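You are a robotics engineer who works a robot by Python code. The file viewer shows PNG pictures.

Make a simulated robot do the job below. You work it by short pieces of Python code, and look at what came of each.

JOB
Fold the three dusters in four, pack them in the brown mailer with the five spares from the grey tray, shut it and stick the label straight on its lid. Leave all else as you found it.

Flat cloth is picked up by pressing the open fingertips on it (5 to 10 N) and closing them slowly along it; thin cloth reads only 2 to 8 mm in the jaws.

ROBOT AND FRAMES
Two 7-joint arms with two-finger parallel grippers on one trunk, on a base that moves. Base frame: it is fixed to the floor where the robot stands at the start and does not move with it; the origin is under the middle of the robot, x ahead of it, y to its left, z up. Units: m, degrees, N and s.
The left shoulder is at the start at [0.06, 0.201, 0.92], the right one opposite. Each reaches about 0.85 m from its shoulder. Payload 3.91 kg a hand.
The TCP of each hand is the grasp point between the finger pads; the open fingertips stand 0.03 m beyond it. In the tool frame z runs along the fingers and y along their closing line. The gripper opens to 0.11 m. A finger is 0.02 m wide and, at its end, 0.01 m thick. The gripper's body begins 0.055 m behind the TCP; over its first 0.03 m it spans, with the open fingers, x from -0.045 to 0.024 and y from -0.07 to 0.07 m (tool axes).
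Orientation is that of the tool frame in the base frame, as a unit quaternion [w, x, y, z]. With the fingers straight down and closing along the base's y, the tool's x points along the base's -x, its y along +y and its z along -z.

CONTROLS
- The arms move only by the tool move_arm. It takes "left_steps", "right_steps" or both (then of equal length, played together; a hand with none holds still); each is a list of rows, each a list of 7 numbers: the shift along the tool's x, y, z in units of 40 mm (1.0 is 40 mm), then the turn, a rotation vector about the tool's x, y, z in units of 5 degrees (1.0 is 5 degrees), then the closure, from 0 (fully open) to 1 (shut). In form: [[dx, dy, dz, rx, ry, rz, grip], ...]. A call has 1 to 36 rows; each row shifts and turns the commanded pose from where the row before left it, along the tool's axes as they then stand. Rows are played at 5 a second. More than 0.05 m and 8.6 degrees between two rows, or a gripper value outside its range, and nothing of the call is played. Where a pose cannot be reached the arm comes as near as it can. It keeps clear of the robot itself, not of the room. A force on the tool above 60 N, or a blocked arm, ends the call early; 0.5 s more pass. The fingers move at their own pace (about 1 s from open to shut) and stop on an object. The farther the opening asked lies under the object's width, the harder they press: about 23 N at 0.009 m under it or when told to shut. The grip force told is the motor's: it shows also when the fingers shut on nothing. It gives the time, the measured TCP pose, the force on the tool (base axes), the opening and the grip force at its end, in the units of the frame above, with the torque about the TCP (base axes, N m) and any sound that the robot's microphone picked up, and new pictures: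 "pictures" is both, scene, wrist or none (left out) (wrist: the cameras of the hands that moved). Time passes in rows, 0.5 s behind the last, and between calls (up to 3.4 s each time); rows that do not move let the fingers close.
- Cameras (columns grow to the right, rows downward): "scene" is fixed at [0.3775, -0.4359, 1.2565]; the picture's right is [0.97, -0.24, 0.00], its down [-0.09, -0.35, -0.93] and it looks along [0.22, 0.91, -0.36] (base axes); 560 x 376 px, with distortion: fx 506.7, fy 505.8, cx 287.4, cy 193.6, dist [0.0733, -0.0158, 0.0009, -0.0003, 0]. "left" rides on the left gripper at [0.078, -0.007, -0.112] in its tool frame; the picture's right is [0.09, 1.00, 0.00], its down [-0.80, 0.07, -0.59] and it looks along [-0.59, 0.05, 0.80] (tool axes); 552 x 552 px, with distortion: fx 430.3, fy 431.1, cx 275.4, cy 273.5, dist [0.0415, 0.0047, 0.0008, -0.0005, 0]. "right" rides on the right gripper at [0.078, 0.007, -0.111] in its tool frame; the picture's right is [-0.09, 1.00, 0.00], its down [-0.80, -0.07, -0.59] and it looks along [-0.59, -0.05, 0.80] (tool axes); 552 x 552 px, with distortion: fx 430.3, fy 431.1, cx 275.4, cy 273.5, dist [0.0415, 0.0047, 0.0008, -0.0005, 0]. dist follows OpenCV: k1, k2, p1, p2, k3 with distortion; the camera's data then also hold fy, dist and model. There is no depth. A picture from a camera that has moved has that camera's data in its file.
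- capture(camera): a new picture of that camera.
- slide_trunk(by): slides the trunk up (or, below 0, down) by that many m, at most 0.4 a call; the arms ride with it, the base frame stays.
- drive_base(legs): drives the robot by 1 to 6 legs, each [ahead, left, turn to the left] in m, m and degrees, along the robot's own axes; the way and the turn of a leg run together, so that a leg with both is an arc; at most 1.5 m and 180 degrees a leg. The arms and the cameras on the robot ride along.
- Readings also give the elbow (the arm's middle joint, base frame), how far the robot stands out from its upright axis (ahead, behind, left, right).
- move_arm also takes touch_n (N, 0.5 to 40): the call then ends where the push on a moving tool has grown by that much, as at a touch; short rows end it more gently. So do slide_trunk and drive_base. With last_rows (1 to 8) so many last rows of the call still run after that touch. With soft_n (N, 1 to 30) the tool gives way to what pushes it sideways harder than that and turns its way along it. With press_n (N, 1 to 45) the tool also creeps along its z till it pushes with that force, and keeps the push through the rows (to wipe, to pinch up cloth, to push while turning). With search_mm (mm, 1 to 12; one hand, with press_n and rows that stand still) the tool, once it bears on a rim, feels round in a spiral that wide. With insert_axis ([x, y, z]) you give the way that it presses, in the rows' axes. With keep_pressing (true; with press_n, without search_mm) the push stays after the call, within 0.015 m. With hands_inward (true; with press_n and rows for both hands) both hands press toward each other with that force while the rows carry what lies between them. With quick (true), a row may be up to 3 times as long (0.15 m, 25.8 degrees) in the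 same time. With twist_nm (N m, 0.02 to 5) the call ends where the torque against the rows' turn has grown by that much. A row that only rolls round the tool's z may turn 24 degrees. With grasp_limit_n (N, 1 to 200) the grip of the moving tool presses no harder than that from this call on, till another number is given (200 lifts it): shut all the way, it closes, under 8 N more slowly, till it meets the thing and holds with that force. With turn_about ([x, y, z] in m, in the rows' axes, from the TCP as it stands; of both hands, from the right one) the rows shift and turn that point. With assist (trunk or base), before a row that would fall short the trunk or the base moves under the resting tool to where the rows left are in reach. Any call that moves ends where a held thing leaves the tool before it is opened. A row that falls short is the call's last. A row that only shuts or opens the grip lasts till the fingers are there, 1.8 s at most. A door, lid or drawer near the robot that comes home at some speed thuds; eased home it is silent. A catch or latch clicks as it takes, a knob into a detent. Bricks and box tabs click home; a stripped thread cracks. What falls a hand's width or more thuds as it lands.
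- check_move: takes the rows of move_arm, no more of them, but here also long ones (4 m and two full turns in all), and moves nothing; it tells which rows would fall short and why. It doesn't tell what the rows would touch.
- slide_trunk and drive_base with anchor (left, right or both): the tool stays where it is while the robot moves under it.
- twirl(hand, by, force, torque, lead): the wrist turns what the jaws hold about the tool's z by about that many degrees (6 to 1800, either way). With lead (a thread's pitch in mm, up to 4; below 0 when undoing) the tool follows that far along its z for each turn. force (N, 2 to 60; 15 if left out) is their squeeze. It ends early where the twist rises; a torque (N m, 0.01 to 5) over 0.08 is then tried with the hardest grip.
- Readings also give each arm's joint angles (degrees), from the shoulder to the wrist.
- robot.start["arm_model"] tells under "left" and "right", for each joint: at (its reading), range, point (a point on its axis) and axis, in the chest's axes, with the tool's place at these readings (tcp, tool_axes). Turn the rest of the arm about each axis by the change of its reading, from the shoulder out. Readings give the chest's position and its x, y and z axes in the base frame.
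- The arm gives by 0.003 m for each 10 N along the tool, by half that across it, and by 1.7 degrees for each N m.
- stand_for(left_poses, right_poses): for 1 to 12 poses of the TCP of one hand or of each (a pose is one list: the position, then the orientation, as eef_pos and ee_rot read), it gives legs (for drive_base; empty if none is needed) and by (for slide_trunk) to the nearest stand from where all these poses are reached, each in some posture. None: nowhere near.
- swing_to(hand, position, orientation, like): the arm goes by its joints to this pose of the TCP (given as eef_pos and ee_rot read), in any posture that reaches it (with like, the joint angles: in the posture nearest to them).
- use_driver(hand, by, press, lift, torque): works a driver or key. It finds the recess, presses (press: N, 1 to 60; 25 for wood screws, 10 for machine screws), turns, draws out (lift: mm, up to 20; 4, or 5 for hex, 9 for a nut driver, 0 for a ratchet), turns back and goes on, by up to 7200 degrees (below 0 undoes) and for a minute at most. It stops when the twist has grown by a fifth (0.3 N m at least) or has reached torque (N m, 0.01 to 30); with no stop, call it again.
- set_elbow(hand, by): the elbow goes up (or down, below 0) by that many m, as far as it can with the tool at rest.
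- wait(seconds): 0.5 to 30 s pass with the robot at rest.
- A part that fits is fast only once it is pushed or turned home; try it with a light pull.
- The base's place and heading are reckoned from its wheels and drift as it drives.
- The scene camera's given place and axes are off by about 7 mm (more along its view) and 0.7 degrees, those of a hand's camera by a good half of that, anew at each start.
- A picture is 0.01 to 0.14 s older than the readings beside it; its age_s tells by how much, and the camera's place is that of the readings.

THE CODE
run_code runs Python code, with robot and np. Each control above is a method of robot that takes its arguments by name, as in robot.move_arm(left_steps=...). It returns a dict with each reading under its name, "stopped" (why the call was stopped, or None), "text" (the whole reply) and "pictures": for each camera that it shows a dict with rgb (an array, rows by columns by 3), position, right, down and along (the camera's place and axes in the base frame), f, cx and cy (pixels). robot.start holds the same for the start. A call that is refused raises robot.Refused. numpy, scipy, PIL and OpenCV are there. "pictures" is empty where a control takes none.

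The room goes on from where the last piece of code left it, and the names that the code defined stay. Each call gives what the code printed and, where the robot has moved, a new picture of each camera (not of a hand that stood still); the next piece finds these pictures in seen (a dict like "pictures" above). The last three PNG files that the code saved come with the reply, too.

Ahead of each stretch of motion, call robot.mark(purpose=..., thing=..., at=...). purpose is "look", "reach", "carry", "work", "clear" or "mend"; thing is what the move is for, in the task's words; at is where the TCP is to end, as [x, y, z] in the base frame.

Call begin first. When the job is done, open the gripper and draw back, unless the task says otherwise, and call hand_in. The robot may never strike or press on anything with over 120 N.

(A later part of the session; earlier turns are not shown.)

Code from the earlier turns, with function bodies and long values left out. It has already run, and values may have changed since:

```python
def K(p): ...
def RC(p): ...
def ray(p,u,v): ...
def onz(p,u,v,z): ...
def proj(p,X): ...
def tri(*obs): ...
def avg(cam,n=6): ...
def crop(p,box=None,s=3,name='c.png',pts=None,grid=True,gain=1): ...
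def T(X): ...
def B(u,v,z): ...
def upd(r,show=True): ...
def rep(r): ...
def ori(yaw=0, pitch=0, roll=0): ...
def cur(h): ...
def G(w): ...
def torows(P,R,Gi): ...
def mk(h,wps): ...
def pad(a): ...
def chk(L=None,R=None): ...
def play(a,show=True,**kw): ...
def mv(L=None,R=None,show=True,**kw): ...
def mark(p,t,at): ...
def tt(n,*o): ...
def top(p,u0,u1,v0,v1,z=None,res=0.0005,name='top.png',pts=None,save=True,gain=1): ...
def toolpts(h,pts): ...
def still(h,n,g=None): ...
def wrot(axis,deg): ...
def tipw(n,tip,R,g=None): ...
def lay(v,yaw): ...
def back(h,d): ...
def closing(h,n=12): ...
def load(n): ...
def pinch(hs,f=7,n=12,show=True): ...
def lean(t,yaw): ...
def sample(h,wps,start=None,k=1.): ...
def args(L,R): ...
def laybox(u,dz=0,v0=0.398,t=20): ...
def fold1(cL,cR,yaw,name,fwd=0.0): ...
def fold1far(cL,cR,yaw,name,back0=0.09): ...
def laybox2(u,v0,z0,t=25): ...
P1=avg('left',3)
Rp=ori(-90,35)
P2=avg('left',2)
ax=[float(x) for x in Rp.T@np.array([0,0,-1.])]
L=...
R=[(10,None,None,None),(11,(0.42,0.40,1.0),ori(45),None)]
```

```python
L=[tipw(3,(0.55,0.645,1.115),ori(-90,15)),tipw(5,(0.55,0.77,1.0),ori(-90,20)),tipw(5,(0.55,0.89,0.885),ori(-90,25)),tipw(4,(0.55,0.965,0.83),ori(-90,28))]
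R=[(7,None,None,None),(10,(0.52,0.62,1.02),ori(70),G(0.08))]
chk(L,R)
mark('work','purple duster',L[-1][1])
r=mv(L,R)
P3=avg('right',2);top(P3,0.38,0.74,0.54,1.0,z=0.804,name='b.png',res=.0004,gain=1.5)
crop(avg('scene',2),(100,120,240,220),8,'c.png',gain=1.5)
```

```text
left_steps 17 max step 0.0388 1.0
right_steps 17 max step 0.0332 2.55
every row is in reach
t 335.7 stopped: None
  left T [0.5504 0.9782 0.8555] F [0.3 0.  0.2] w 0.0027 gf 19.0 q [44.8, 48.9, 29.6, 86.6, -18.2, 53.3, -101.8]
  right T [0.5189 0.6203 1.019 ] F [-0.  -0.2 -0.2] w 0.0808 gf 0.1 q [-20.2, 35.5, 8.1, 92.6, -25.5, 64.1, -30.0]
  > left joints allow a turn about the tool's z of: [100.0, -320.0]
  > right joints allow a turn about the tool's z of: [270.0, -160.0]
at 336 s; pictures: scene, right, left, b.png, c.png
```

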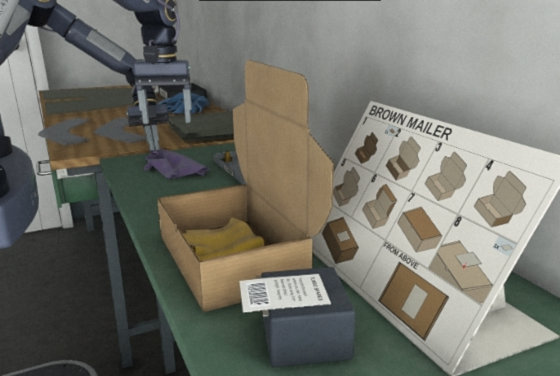

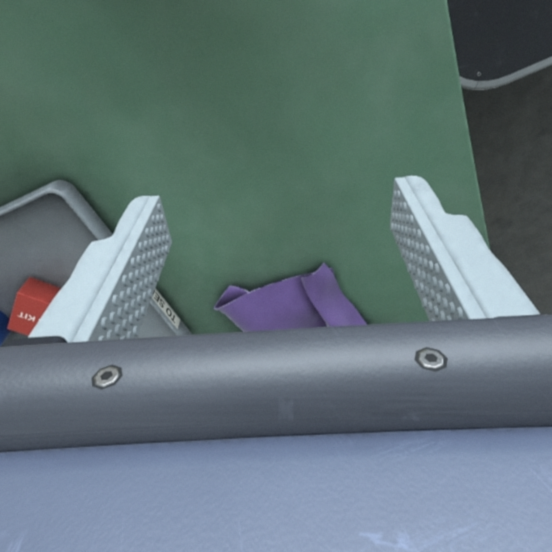

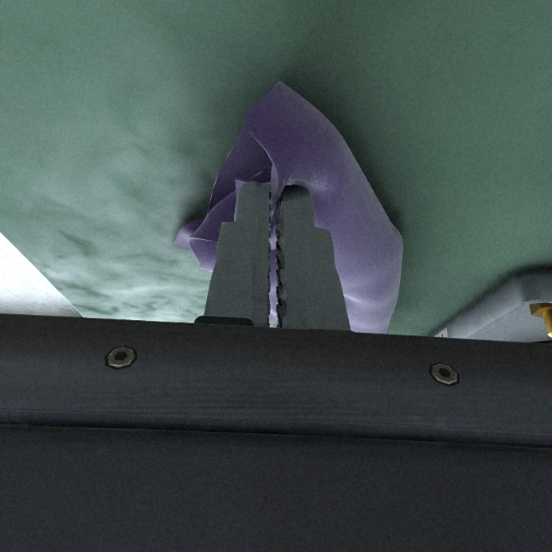

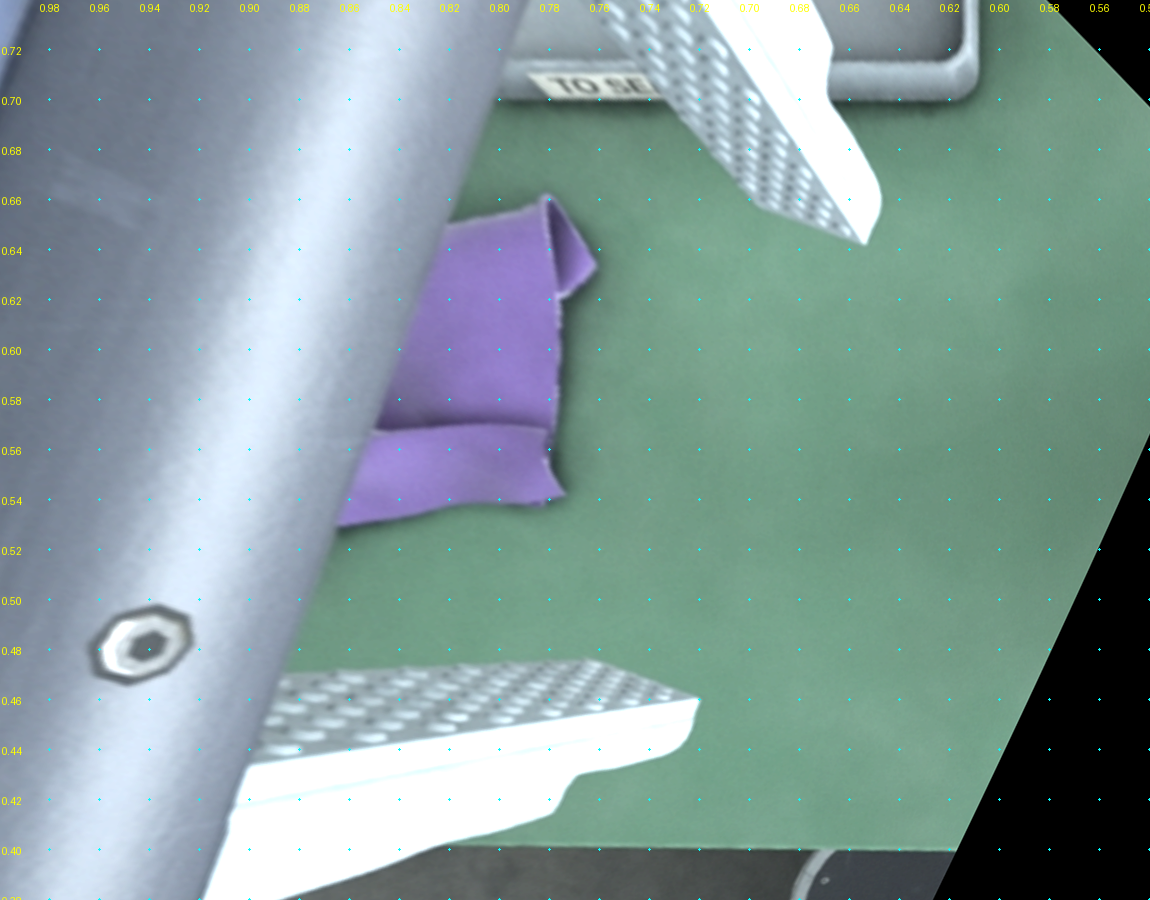

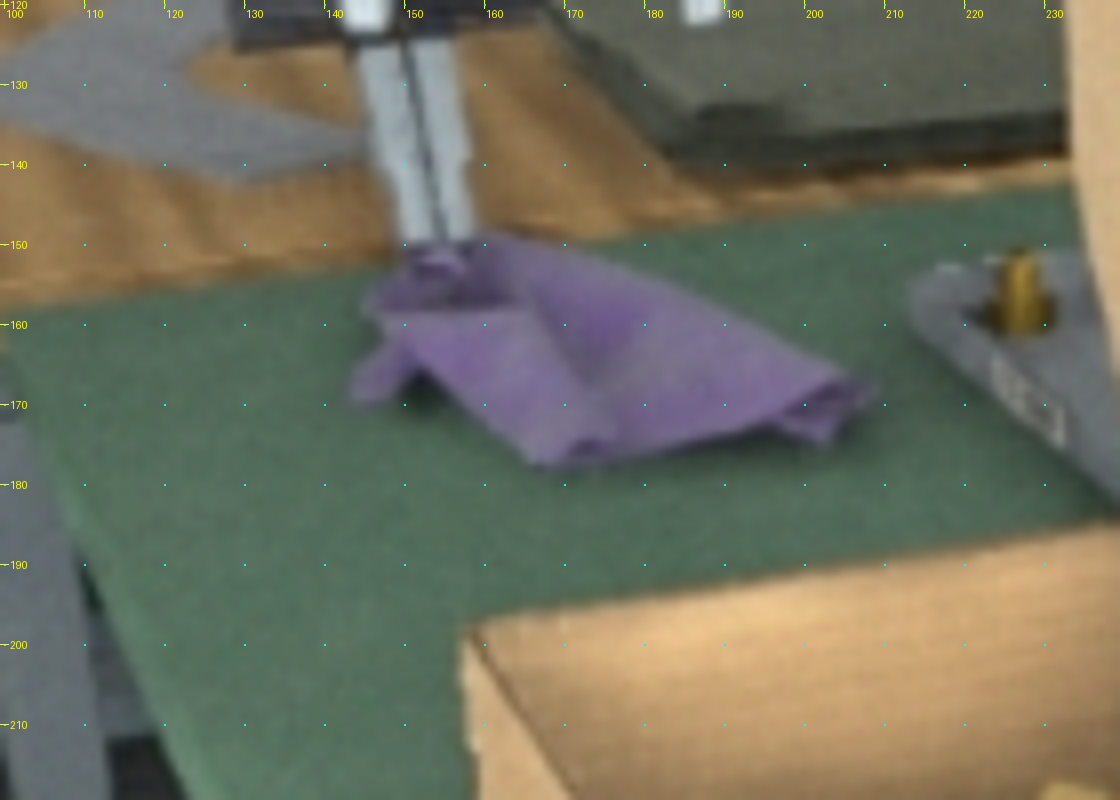

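```python
R=[(7,(0.55,0.77,0.97),ori(90),G(0.09))]
mark('reach','purple duster',(0.55,0.79,0.835))
r=mv(None,R)
P4=avg('right',3);top(P4,0.44,0.70,0.72,1.02,z=0.81,name='b.png',res=.00025,gain=1.6)
crop(P4,(100,40,440,345),4,'a.png',gain=1.6)
crop(avg('left',3),(150,60,430,345),4.5,'c.png',gain=2)
```

```text
t 337.6 stopped: None
  left T [0.5508 0.978  0.8555] F [ 0.4 -0.2  0.2] w 0.0027 gf 18.0 q [44.7, 48.9, 29.6, 86.6, -18.2, 53.2, -101.7]
  right T [0.5507 0.7706 0.9709] F [-0.1 -0.5 -0.1] w 0.0898 gf 0.0 q [-29.6, 58.3, 12.6, 70.5, -28.9, 67.3, -38.1]
  > right joints allow a turn about the tool's z of: [250.0, -150.0]
at 338 s; pictures: scene, right, b.png, a.png, c.png
```

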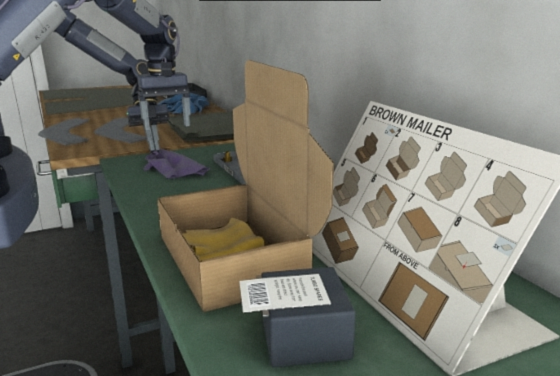

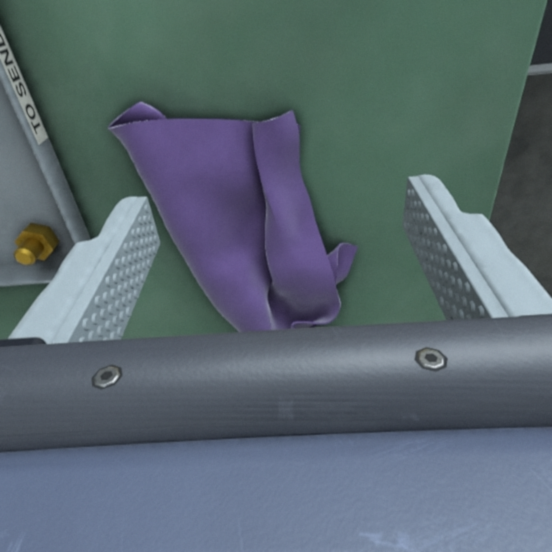

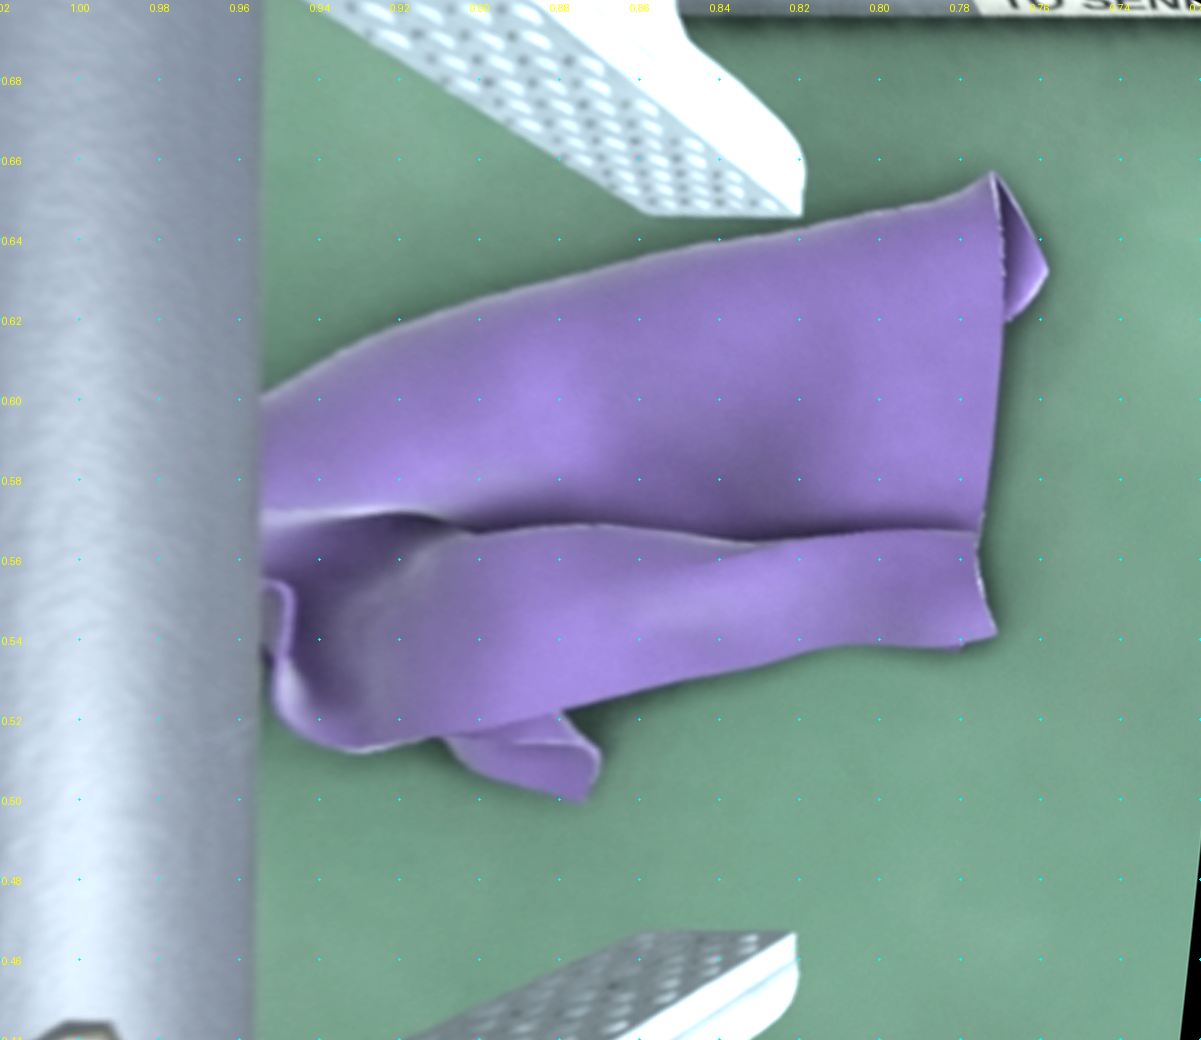

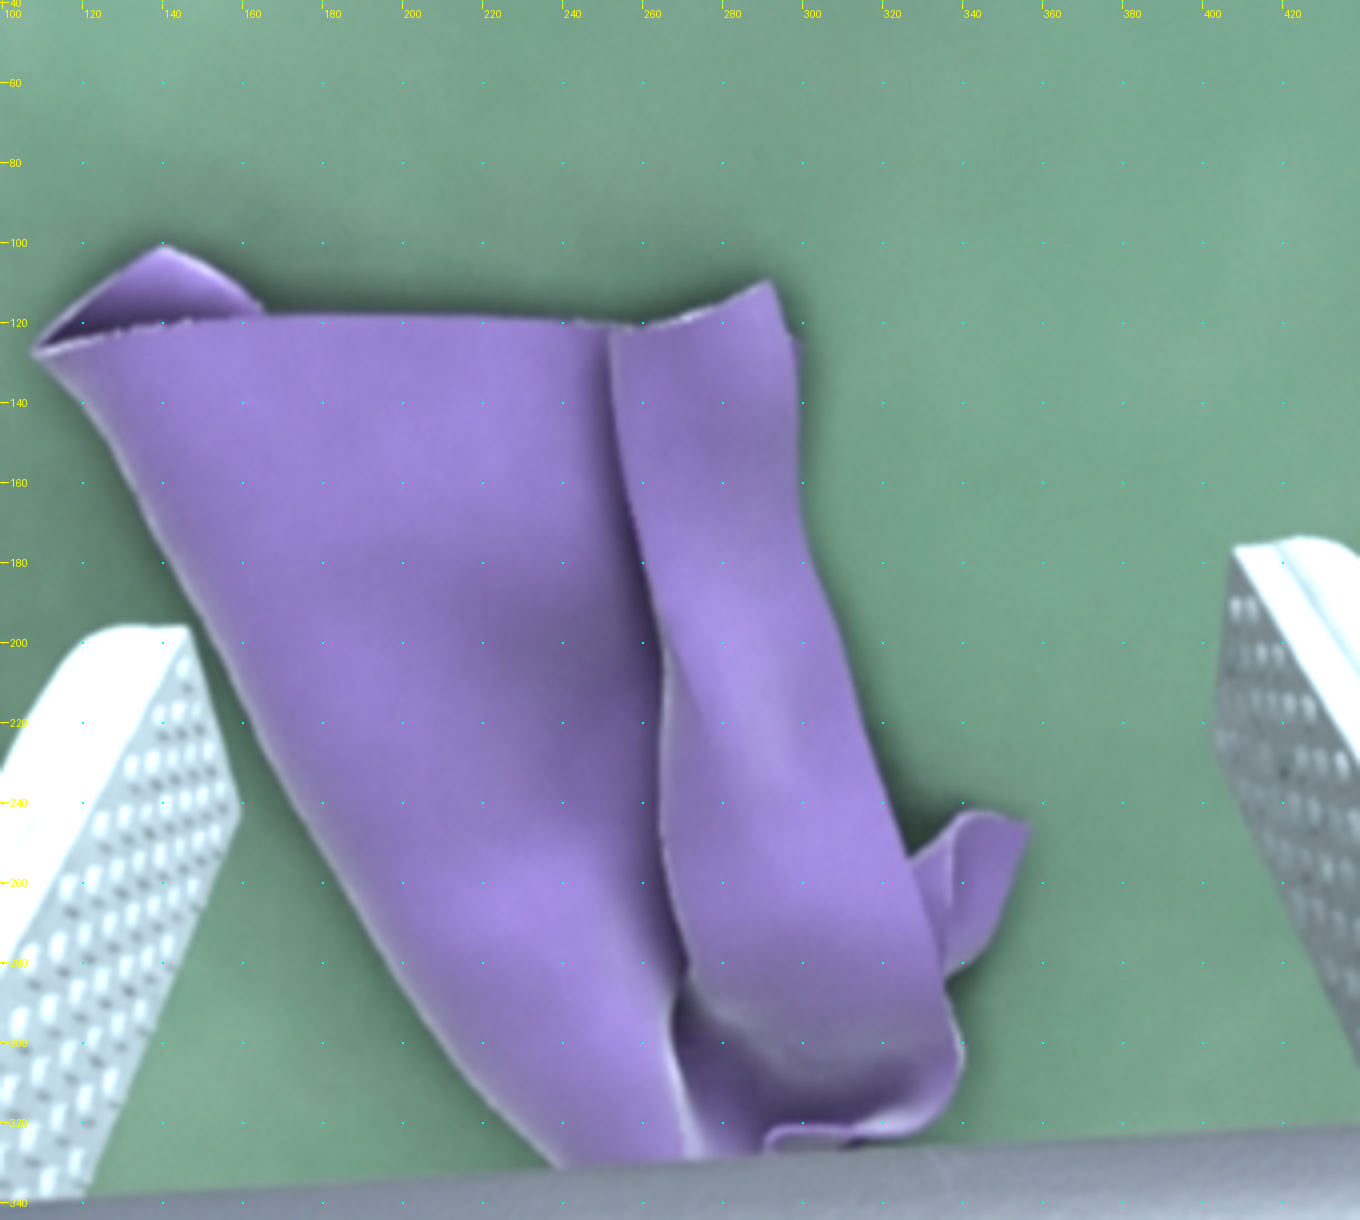

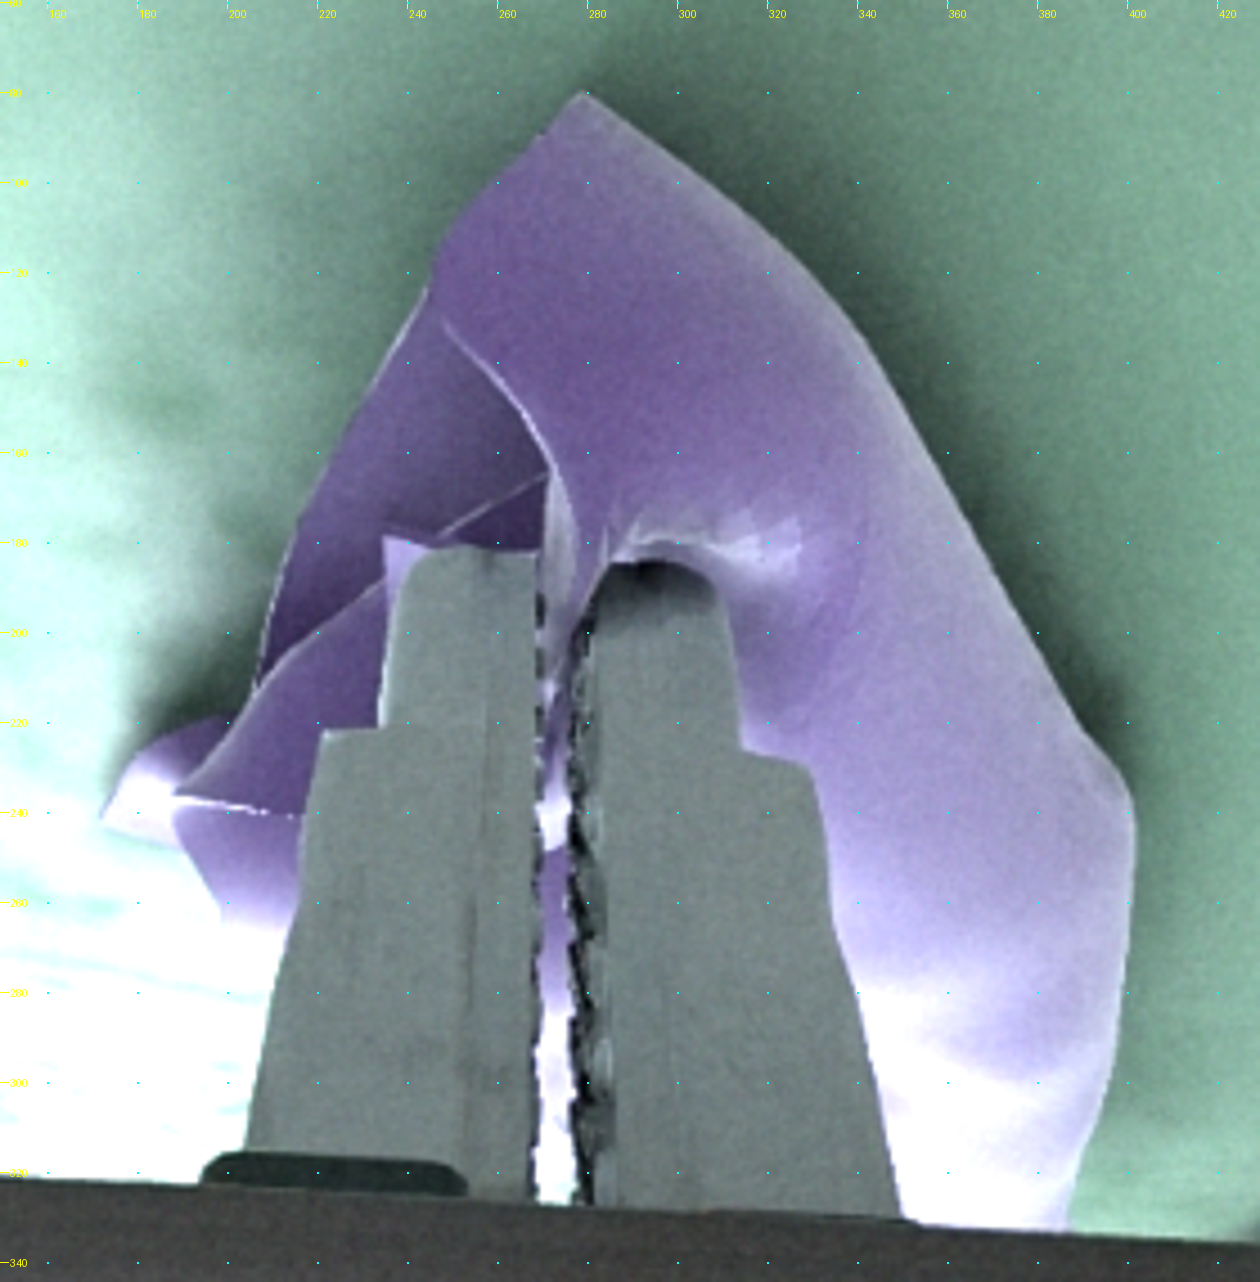

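```python
crop(P3,(200,245,380,340),7,'a.png',gain=1.6)
Sx=avg('scene',10);crop(Sx,(135,140,215,185),16,'b.png',gain=1.7)
tt('C1',(P4,291.5,109.5),(P3,324,262.5));tt('crest',(P4,252,122),(P3,300,277));tt('farfold',(P4,107.5,127.5),(P3,214,308));tt('C2',(P4,140,101),(P3,230,285))
Lx=avg('left',1);tt('C3',(P4,357,247),(Lx,172,241));
```

```text
C1 [0.5414 0.7712 0.809 ] [0.0004, 0.0004]
crest [0.5666 0.7754 0.8119] [0.0, 0.0]
farfold [0.6523 0.7684 0.8216] [0.0, 0.0]
C2 [0.632  0.7583 0.8092] [0.0008, 0.0008]
C3 [0.4974 0.8835 0.7977] [0.0001, 0.0001]
at 338 s; pictures: a.png, b.png
```

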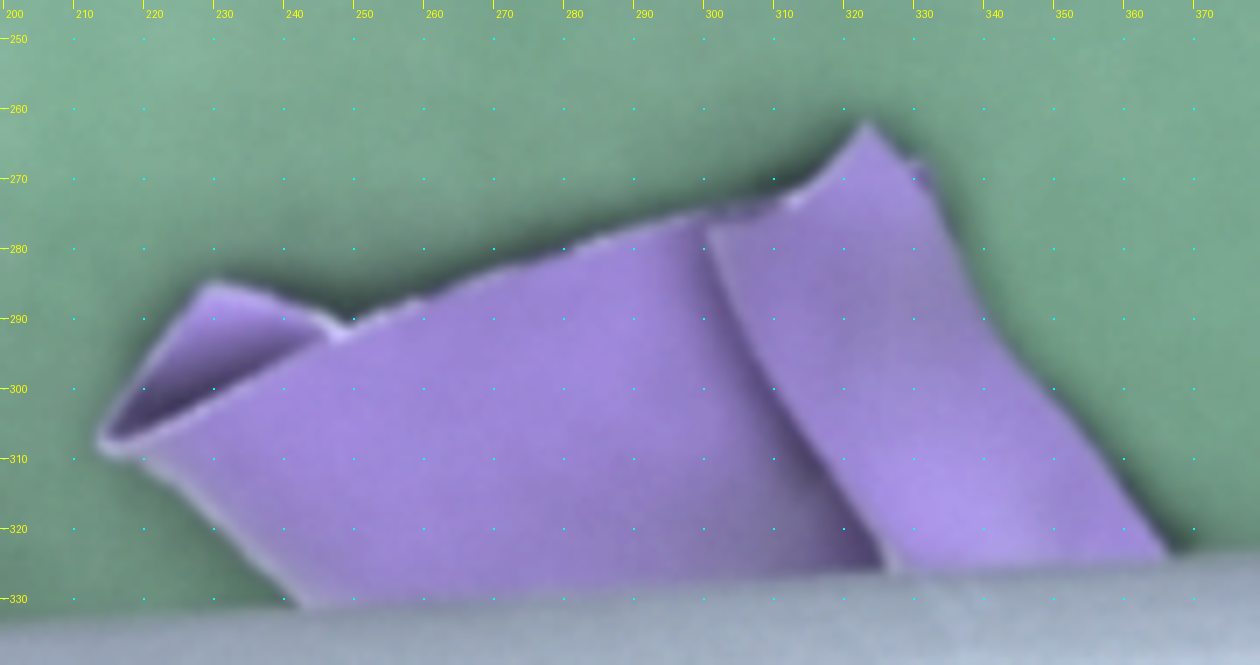

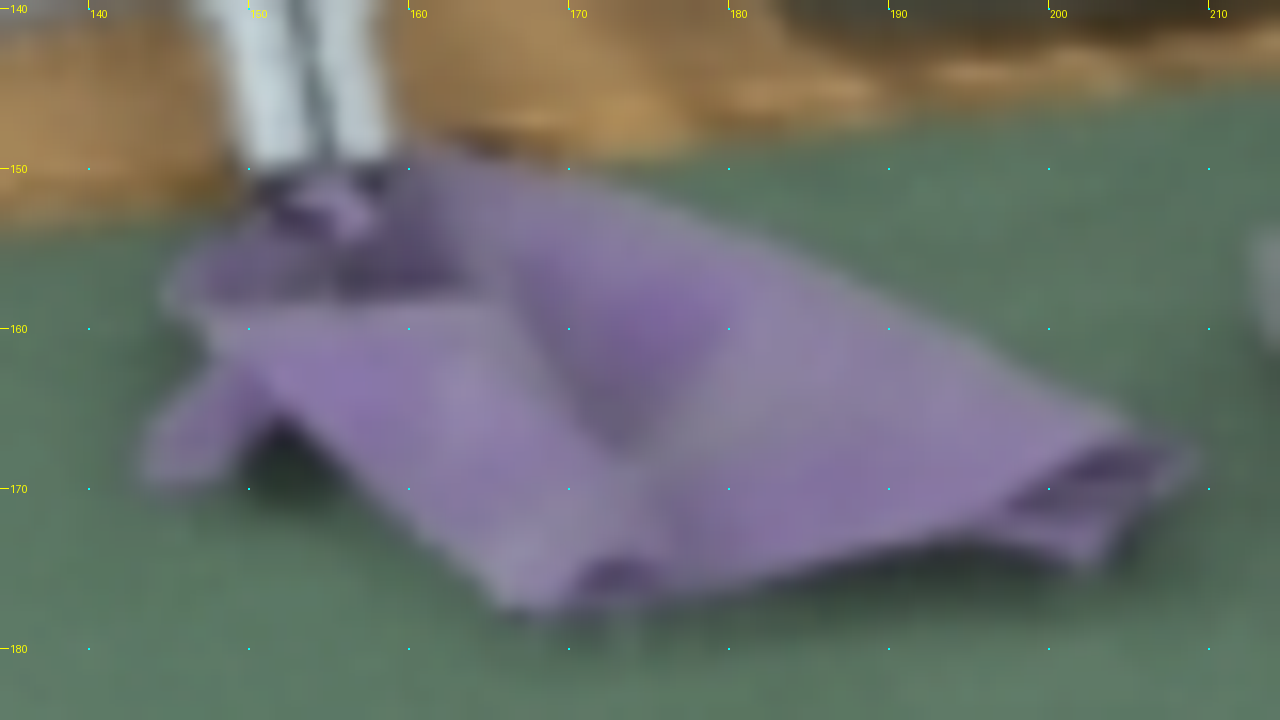

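```python
L=[tipw(8,(0.605,0.975,0.845),ori(-90,28))]
R=[(9,(0.495,0.865,0.90),ori(25),G(0.04))]
chk(L,R)
r=mv(L,R)
P5=avg('right',2);top(P5,0.44,0.66,0.78,1.02,z=0.804,name='b.png',res=.00025,gain=1.6)
```

```text
left_steps 9 max step 0.0092 0.05
right_steps 9 max step 0.0192 7.199999999999999
every row is in reach
t 339.9 stopped: None
  left T [0.605  0.9897 0.8716] F [0.5 0.2 0. ] w 0.0027 gf 19.0 q [40.1, 53.2, 29.5, 72.7, -17.9, 61.3, -101.3]
  right T [0.4951 0.8645 0.8999] F [-0.1 -0.2 -0.3] w 0.0397 gf 0.0 q [-46.3, 69.8, -1.2, 66.9, -14.9, 58.7, 29.7]
  > left joints allow a turn about the tool's z of: [90.0, -310.0]
  > right joints allow a turn about the tool's z of: [170.0, -220.0]
at 340 s; pictures: scene, right, left, b.png
```

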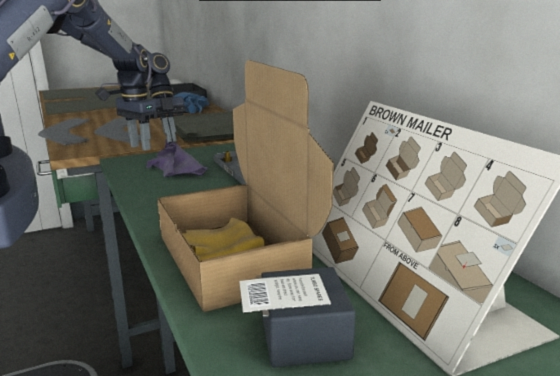

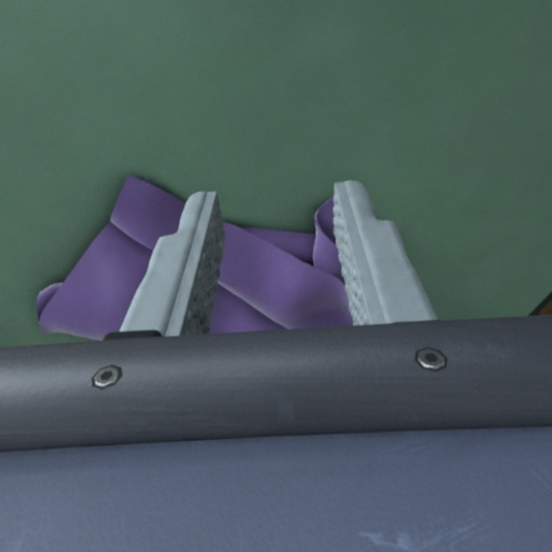

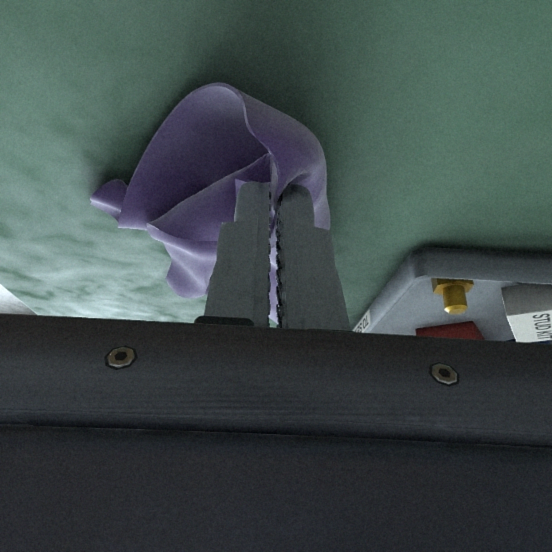

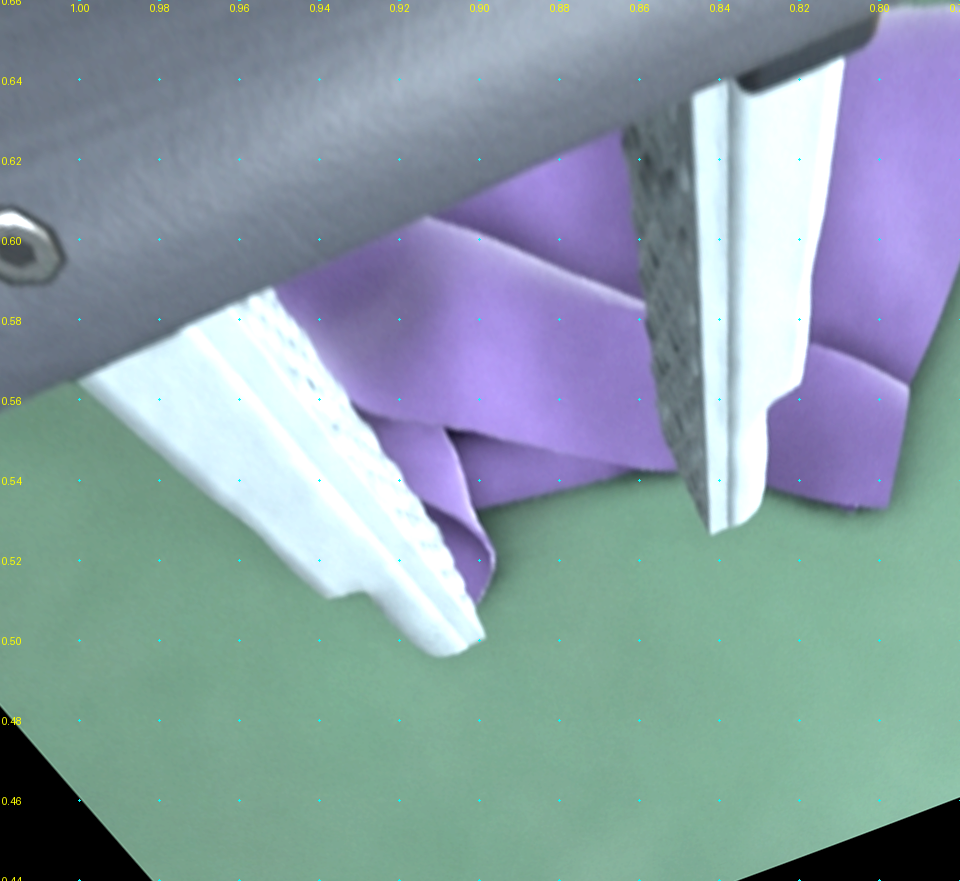

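```python
r=mv(None,[(5,(0.512,0.910,0.862),ori(22),G(0.044))])
P5=avg('right',2);top(P5,0.46,0.60,0.85,0.99,z=0.804,name='b.png',res=.0002,gain=1.6)
```

```text
t 341.3 stopped: None
  left T [0.6049 0.9897 0.8716] F [ 0.4  0.1 -0.1] w 0.0027 gf 18.9 q [40.1, 53.2, 29.5, 72.8, -17.9, 61.2, -101.3]
  right T [0.5116 0.9107 0.8619] F [-0.2 -0.3 -0.2] w 0.0427 gf 0.1 q [-47.4, 81.7, -1.5, 50.9, -13.9, 62.9, 32.2]
  > right joints allow a turn about the tool's z of: [160.0, -220.0]
at 341 s; pictures: scene, right, b.png
```

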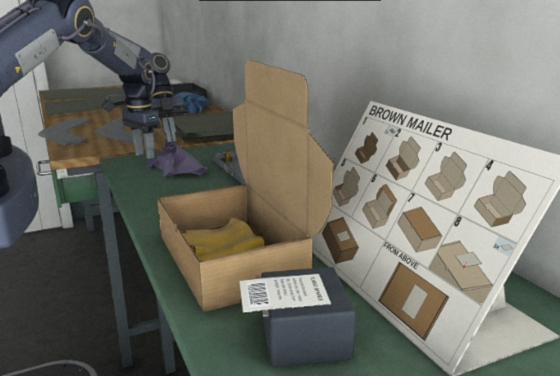

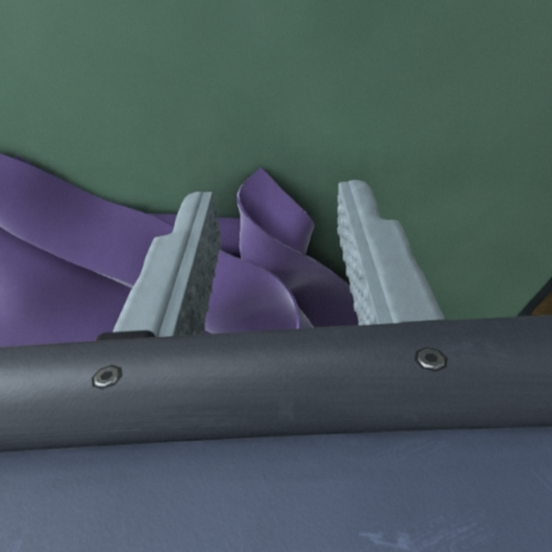

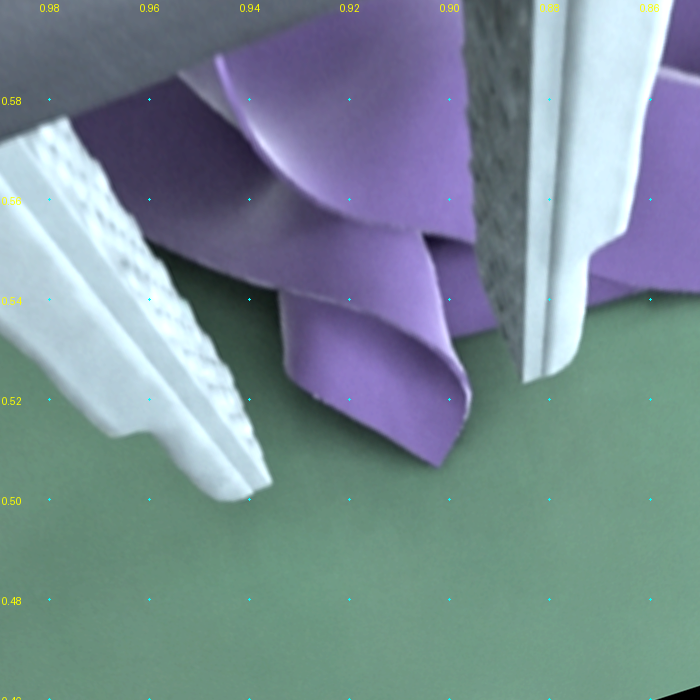

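```python
r=mv(None,[(4,(0.517,0.914,0.837),ori(18),G(0.046))],show=False)
mark('work','purple duster',(0.517,0.914,0.832))
r=pinch(['right'],f=6,n=5)
```

```text
t 343.7 stopped: None
  left T [0.6046 0.9897 0.8718] F [ 0.4  0.  -0.1] w 0.0027 gf 18.7 q [40.1, 53.3, 29.5, 72.7, -18.0, 61.3, -101.3]
  right T [0.5169 0.9138 0.8302] F [-2.9 -1.5  9.2] w 0.0458 gf 0.4 q [-46.5, 86.1, -2.2, 47.7, -13.0, 61.3, 35.2]
  > right joints allow a turn about the tool's z of: [150.0, -220.0]
t 351.3 stopped: None
  left T [0.6048 0.9899 0.8715] F [0.3 0.1 0. ] w 0.0027 gf 19.1 q [40.1, 53.3, 29.5, 72.7, -18.0, 61.3, -101.3]
  right T [0.5173 0.914  0.8302] F [-0.9  0.4  5.3] w 0.0031 gf 18.9 q [-46.6, 86.0, -2.3, 47.8, -13.0, 61.2, 35.2]
  > right joints allow a turn about the tool's z of: [150.0, -220.0]
at 351 s; pictures: scene, right
```

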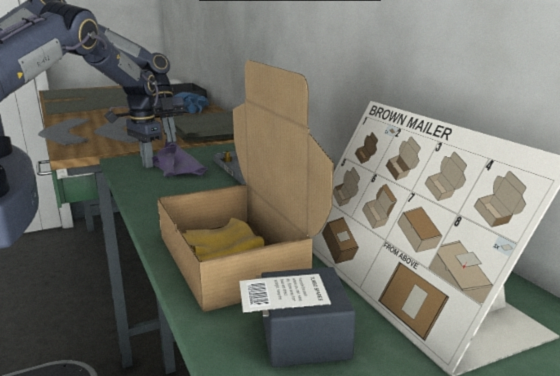

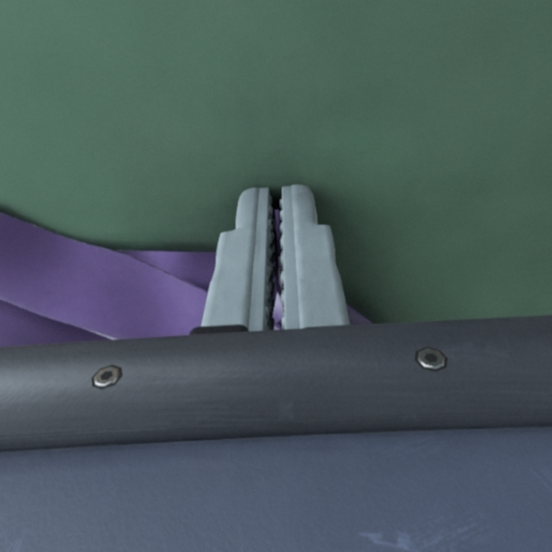

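```python
L=[tipw(7,(0.585,0.955,0.93),ori(-40,15)),tipw(8,(0.51,0.885,1.03),ori(25,0)),tipw(8,(0.44,0.84,1.07),ori(90,0))]
R=[tipw(2,(0.512,0.905,0.82),ori(20)),tipw(5,(0.475,0.83,0.92),ori(40)),tipw(8,(0.45,0.705,1.03),ori(70)),tipw(8,(0.44,0.645,1.07),ori(90))]
chk(L,R)
mark('work','purple duster',R[-1][1])
r=mv(L,R)
crop(avg('scene',1),(80,50,200,210),7,'c.png',gain=1.6)
```

```text
left_steps 23 max step 0.02 8.299999999999999
right_steps 23 max step 0.0296 4.0
every row is in reach
t 357.0 stopped: None
  left T [0.441  0.8394 1.1017] F [ 0.6 -0.  -0.1] w 0.0024 gf 18.1 q [-25.2, 9.1, -7.4, 105.8, -18.5, 72.6, 115.0]
  right T [0.4395 0.6444 1.0974] F [-0.3 -0.3 -0.4] w 0.0031 gf 19.5 q [-26.8, 23.6, 13.3, 98.0, -21.3, 73.5, -41.8]
  > left joints allow a turn about the tool's z of: [290.0, -60.0]
  > right joints allow a turn about the tool's z of: [290.0, -140.0]
at 358 s; pictures: scene, right, left, c.png
```

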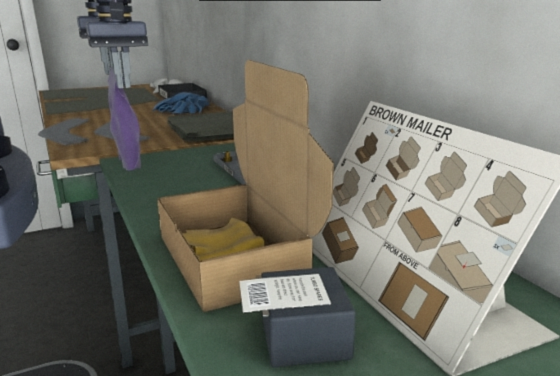

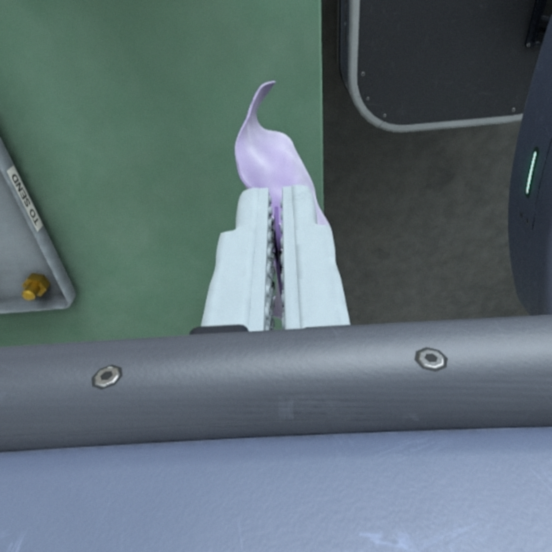

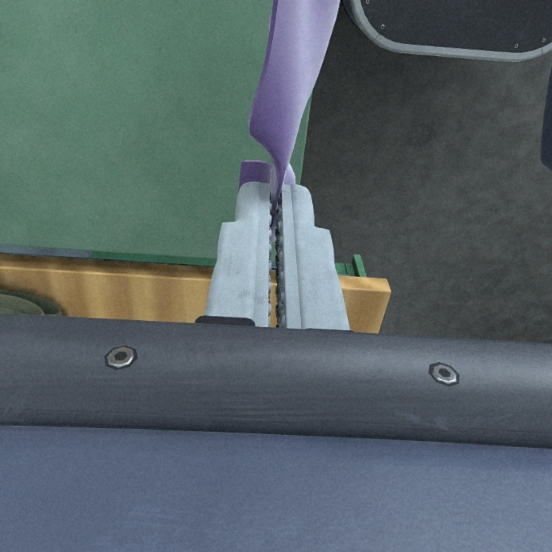

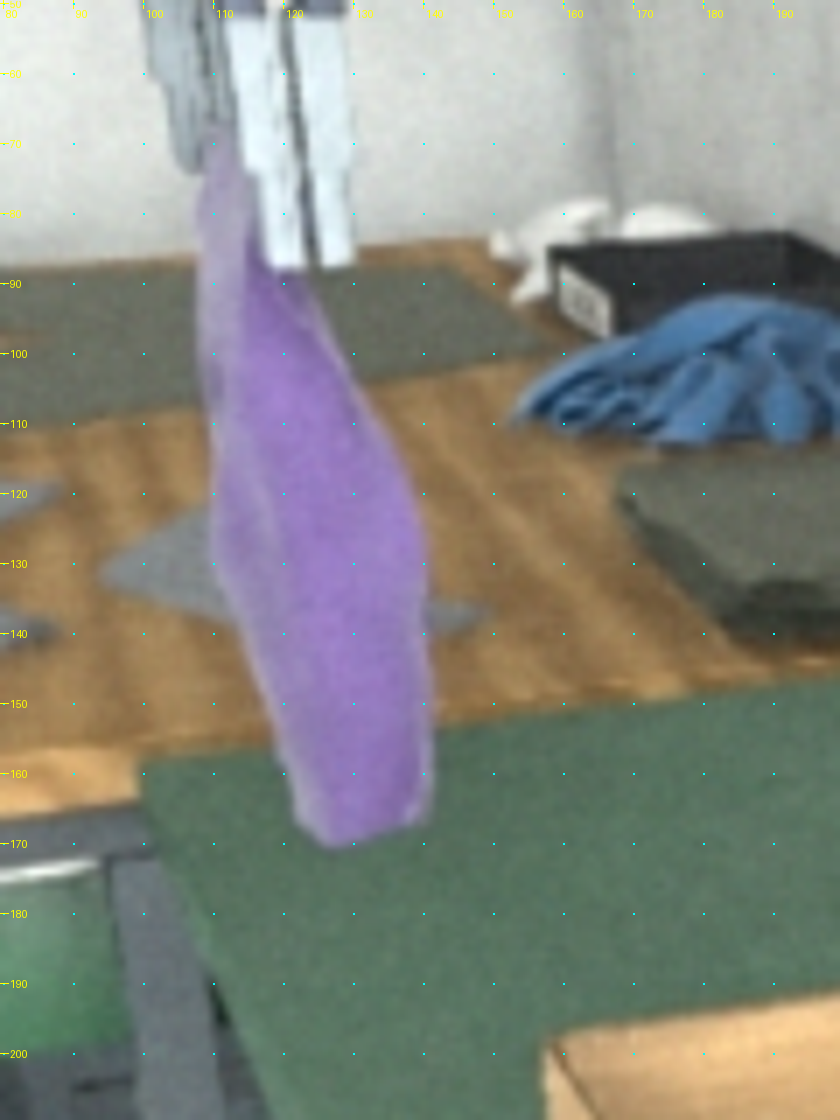

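```python
pL,_=cur('left');pR,_=cur('right')
r=mv([(7,pL+[0,0.018,0],None,None)],[(7,pR+[0,-0.018,0.0],None,None)],touch_n=2.0)
crop(avg('scene',1),(80,50,200,210),7,'c.png',gain=1.6)
```

```text
t 359.5 stopped: stopped in row 4 (left hand): the force on the tool changed by as much as was asked; the commanded pose now lies on the row's line, as far along as the tool got
  left T [0.441  0.8434 1.1017] F [ 0.5 -1.9  0.3] w 0.0024 gf 17.7 q [-24.8, 8.8, -7.6, 105.8, -18.5, 72.6, 114.4]
  right T [0.4389 0.6402 1.098 ] F [-0.2  1.9 -0.3] w 0.0032 gf 19.3 q [-26.4, 23.0, 13.3, 98.4, -21.2, 73.5, -42.3]
  > left joints allow a turn about the tool's z of: [290.0, -60.0]
  > right joints allow a turn about the tool's z of: [290.0, -140.0]
  > stopped in row 4 (left hand): the force on the tool changed by as much as was asked; the commanded pose now lies on the row's line, as far along as the tool got
at 360 s; pictures: scene, right, left, c.png
```

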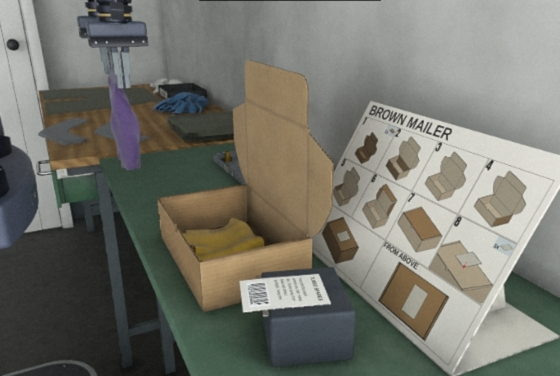

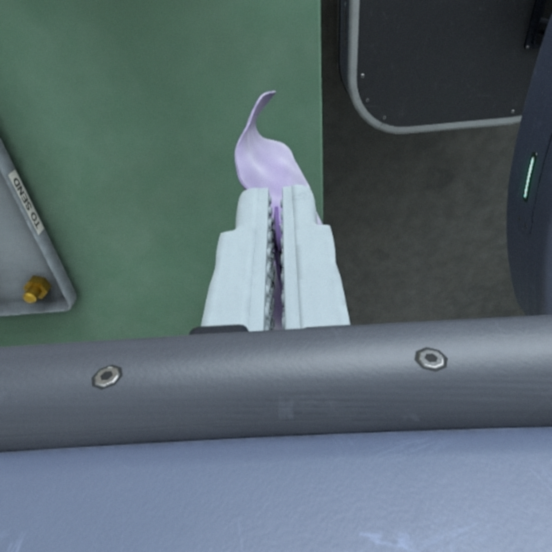

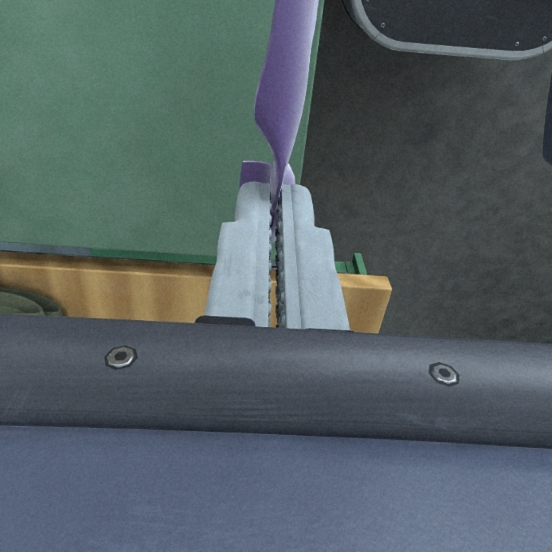

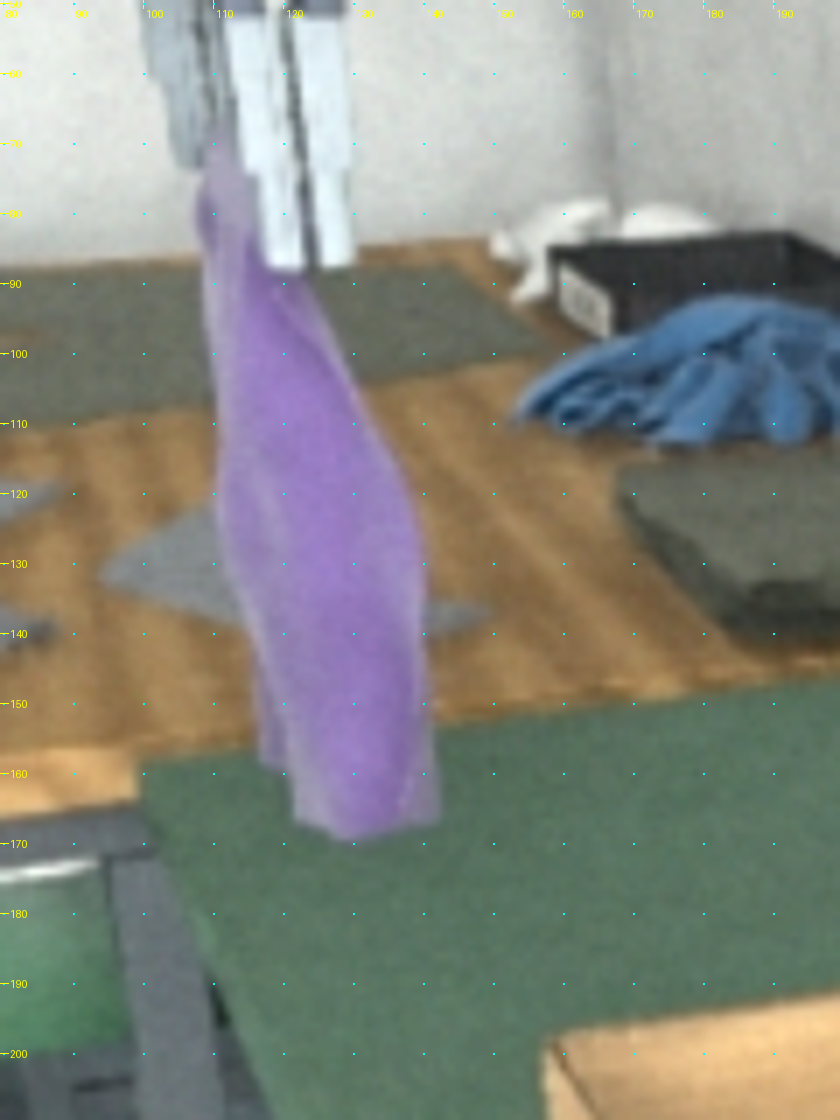

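```python
pth=((4,.372,1.04),(3,.372,.975),(3,.43,.945),(3,.50,.92),(3,.565,.878),(3,.62,.836),(2,.64,.816))
L=[tipw(n,(u,0.842,z),ori(90)) for n,u,z in pth]
R=[tipw(n,(u,0.641,z),ori(90)) for n,u,z in pth]
L+=[(3,None,None,G(0.028)),(3,(0.637,0.842,0.885),None,G(0.03)),(6,(0.56,0.845,0.95),None,G(0.06))]
R+=[(3,None,None,G(0.028)),(3,(0.637,0.641,0.885),None,G(0.03)),(6,(0.56,0.65,0.95),None,G(0.06))]
chk(L,R)
mark('work','purple duster',(0.64,0.641,0.846))
r=mv(L,R)
top(avg('right',1),0.38,0.74,0.56,0.92,name='b.png',res=.0004,gain=1.3);top(avg('left',1),0.38,0.74,0.56,0.92,name='c.png',res=.0004,gain=1.3)
crop(avg('scene',2),(100,130,240,220),8,'a.png',gain=1.5)
```

```text
left_steps 33 max step 0.026400000000000003 0.1
right_steps 33 max step 0.026400000000000003 0.1
every row is in reach
t 368.3 stopped: None
  left T [0.5597 0.8466 0.9496] F [0.6 0.1 0.3] w 0.0604 gf 0.1 q [-12.8, 37.5, -8.9, 94.3, -19.0, 52.0, 108.7]
  right T [0.5605 0.65   0.9495] F [-0.4 -0.2 -0.1] w 0.0595 gf 0.0 q [-18.6, 48.9, 8.7, 84.9, -29.3, 58.7, -47.7]
  > left joints allow a turn about the tool's z of: [310.0, -120.0]
  > right joints allow a turn about the tool's z of: [280.0, -140.0]
at 368 s; pictures: scene, right, left, b.png, c.png, a.png
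```

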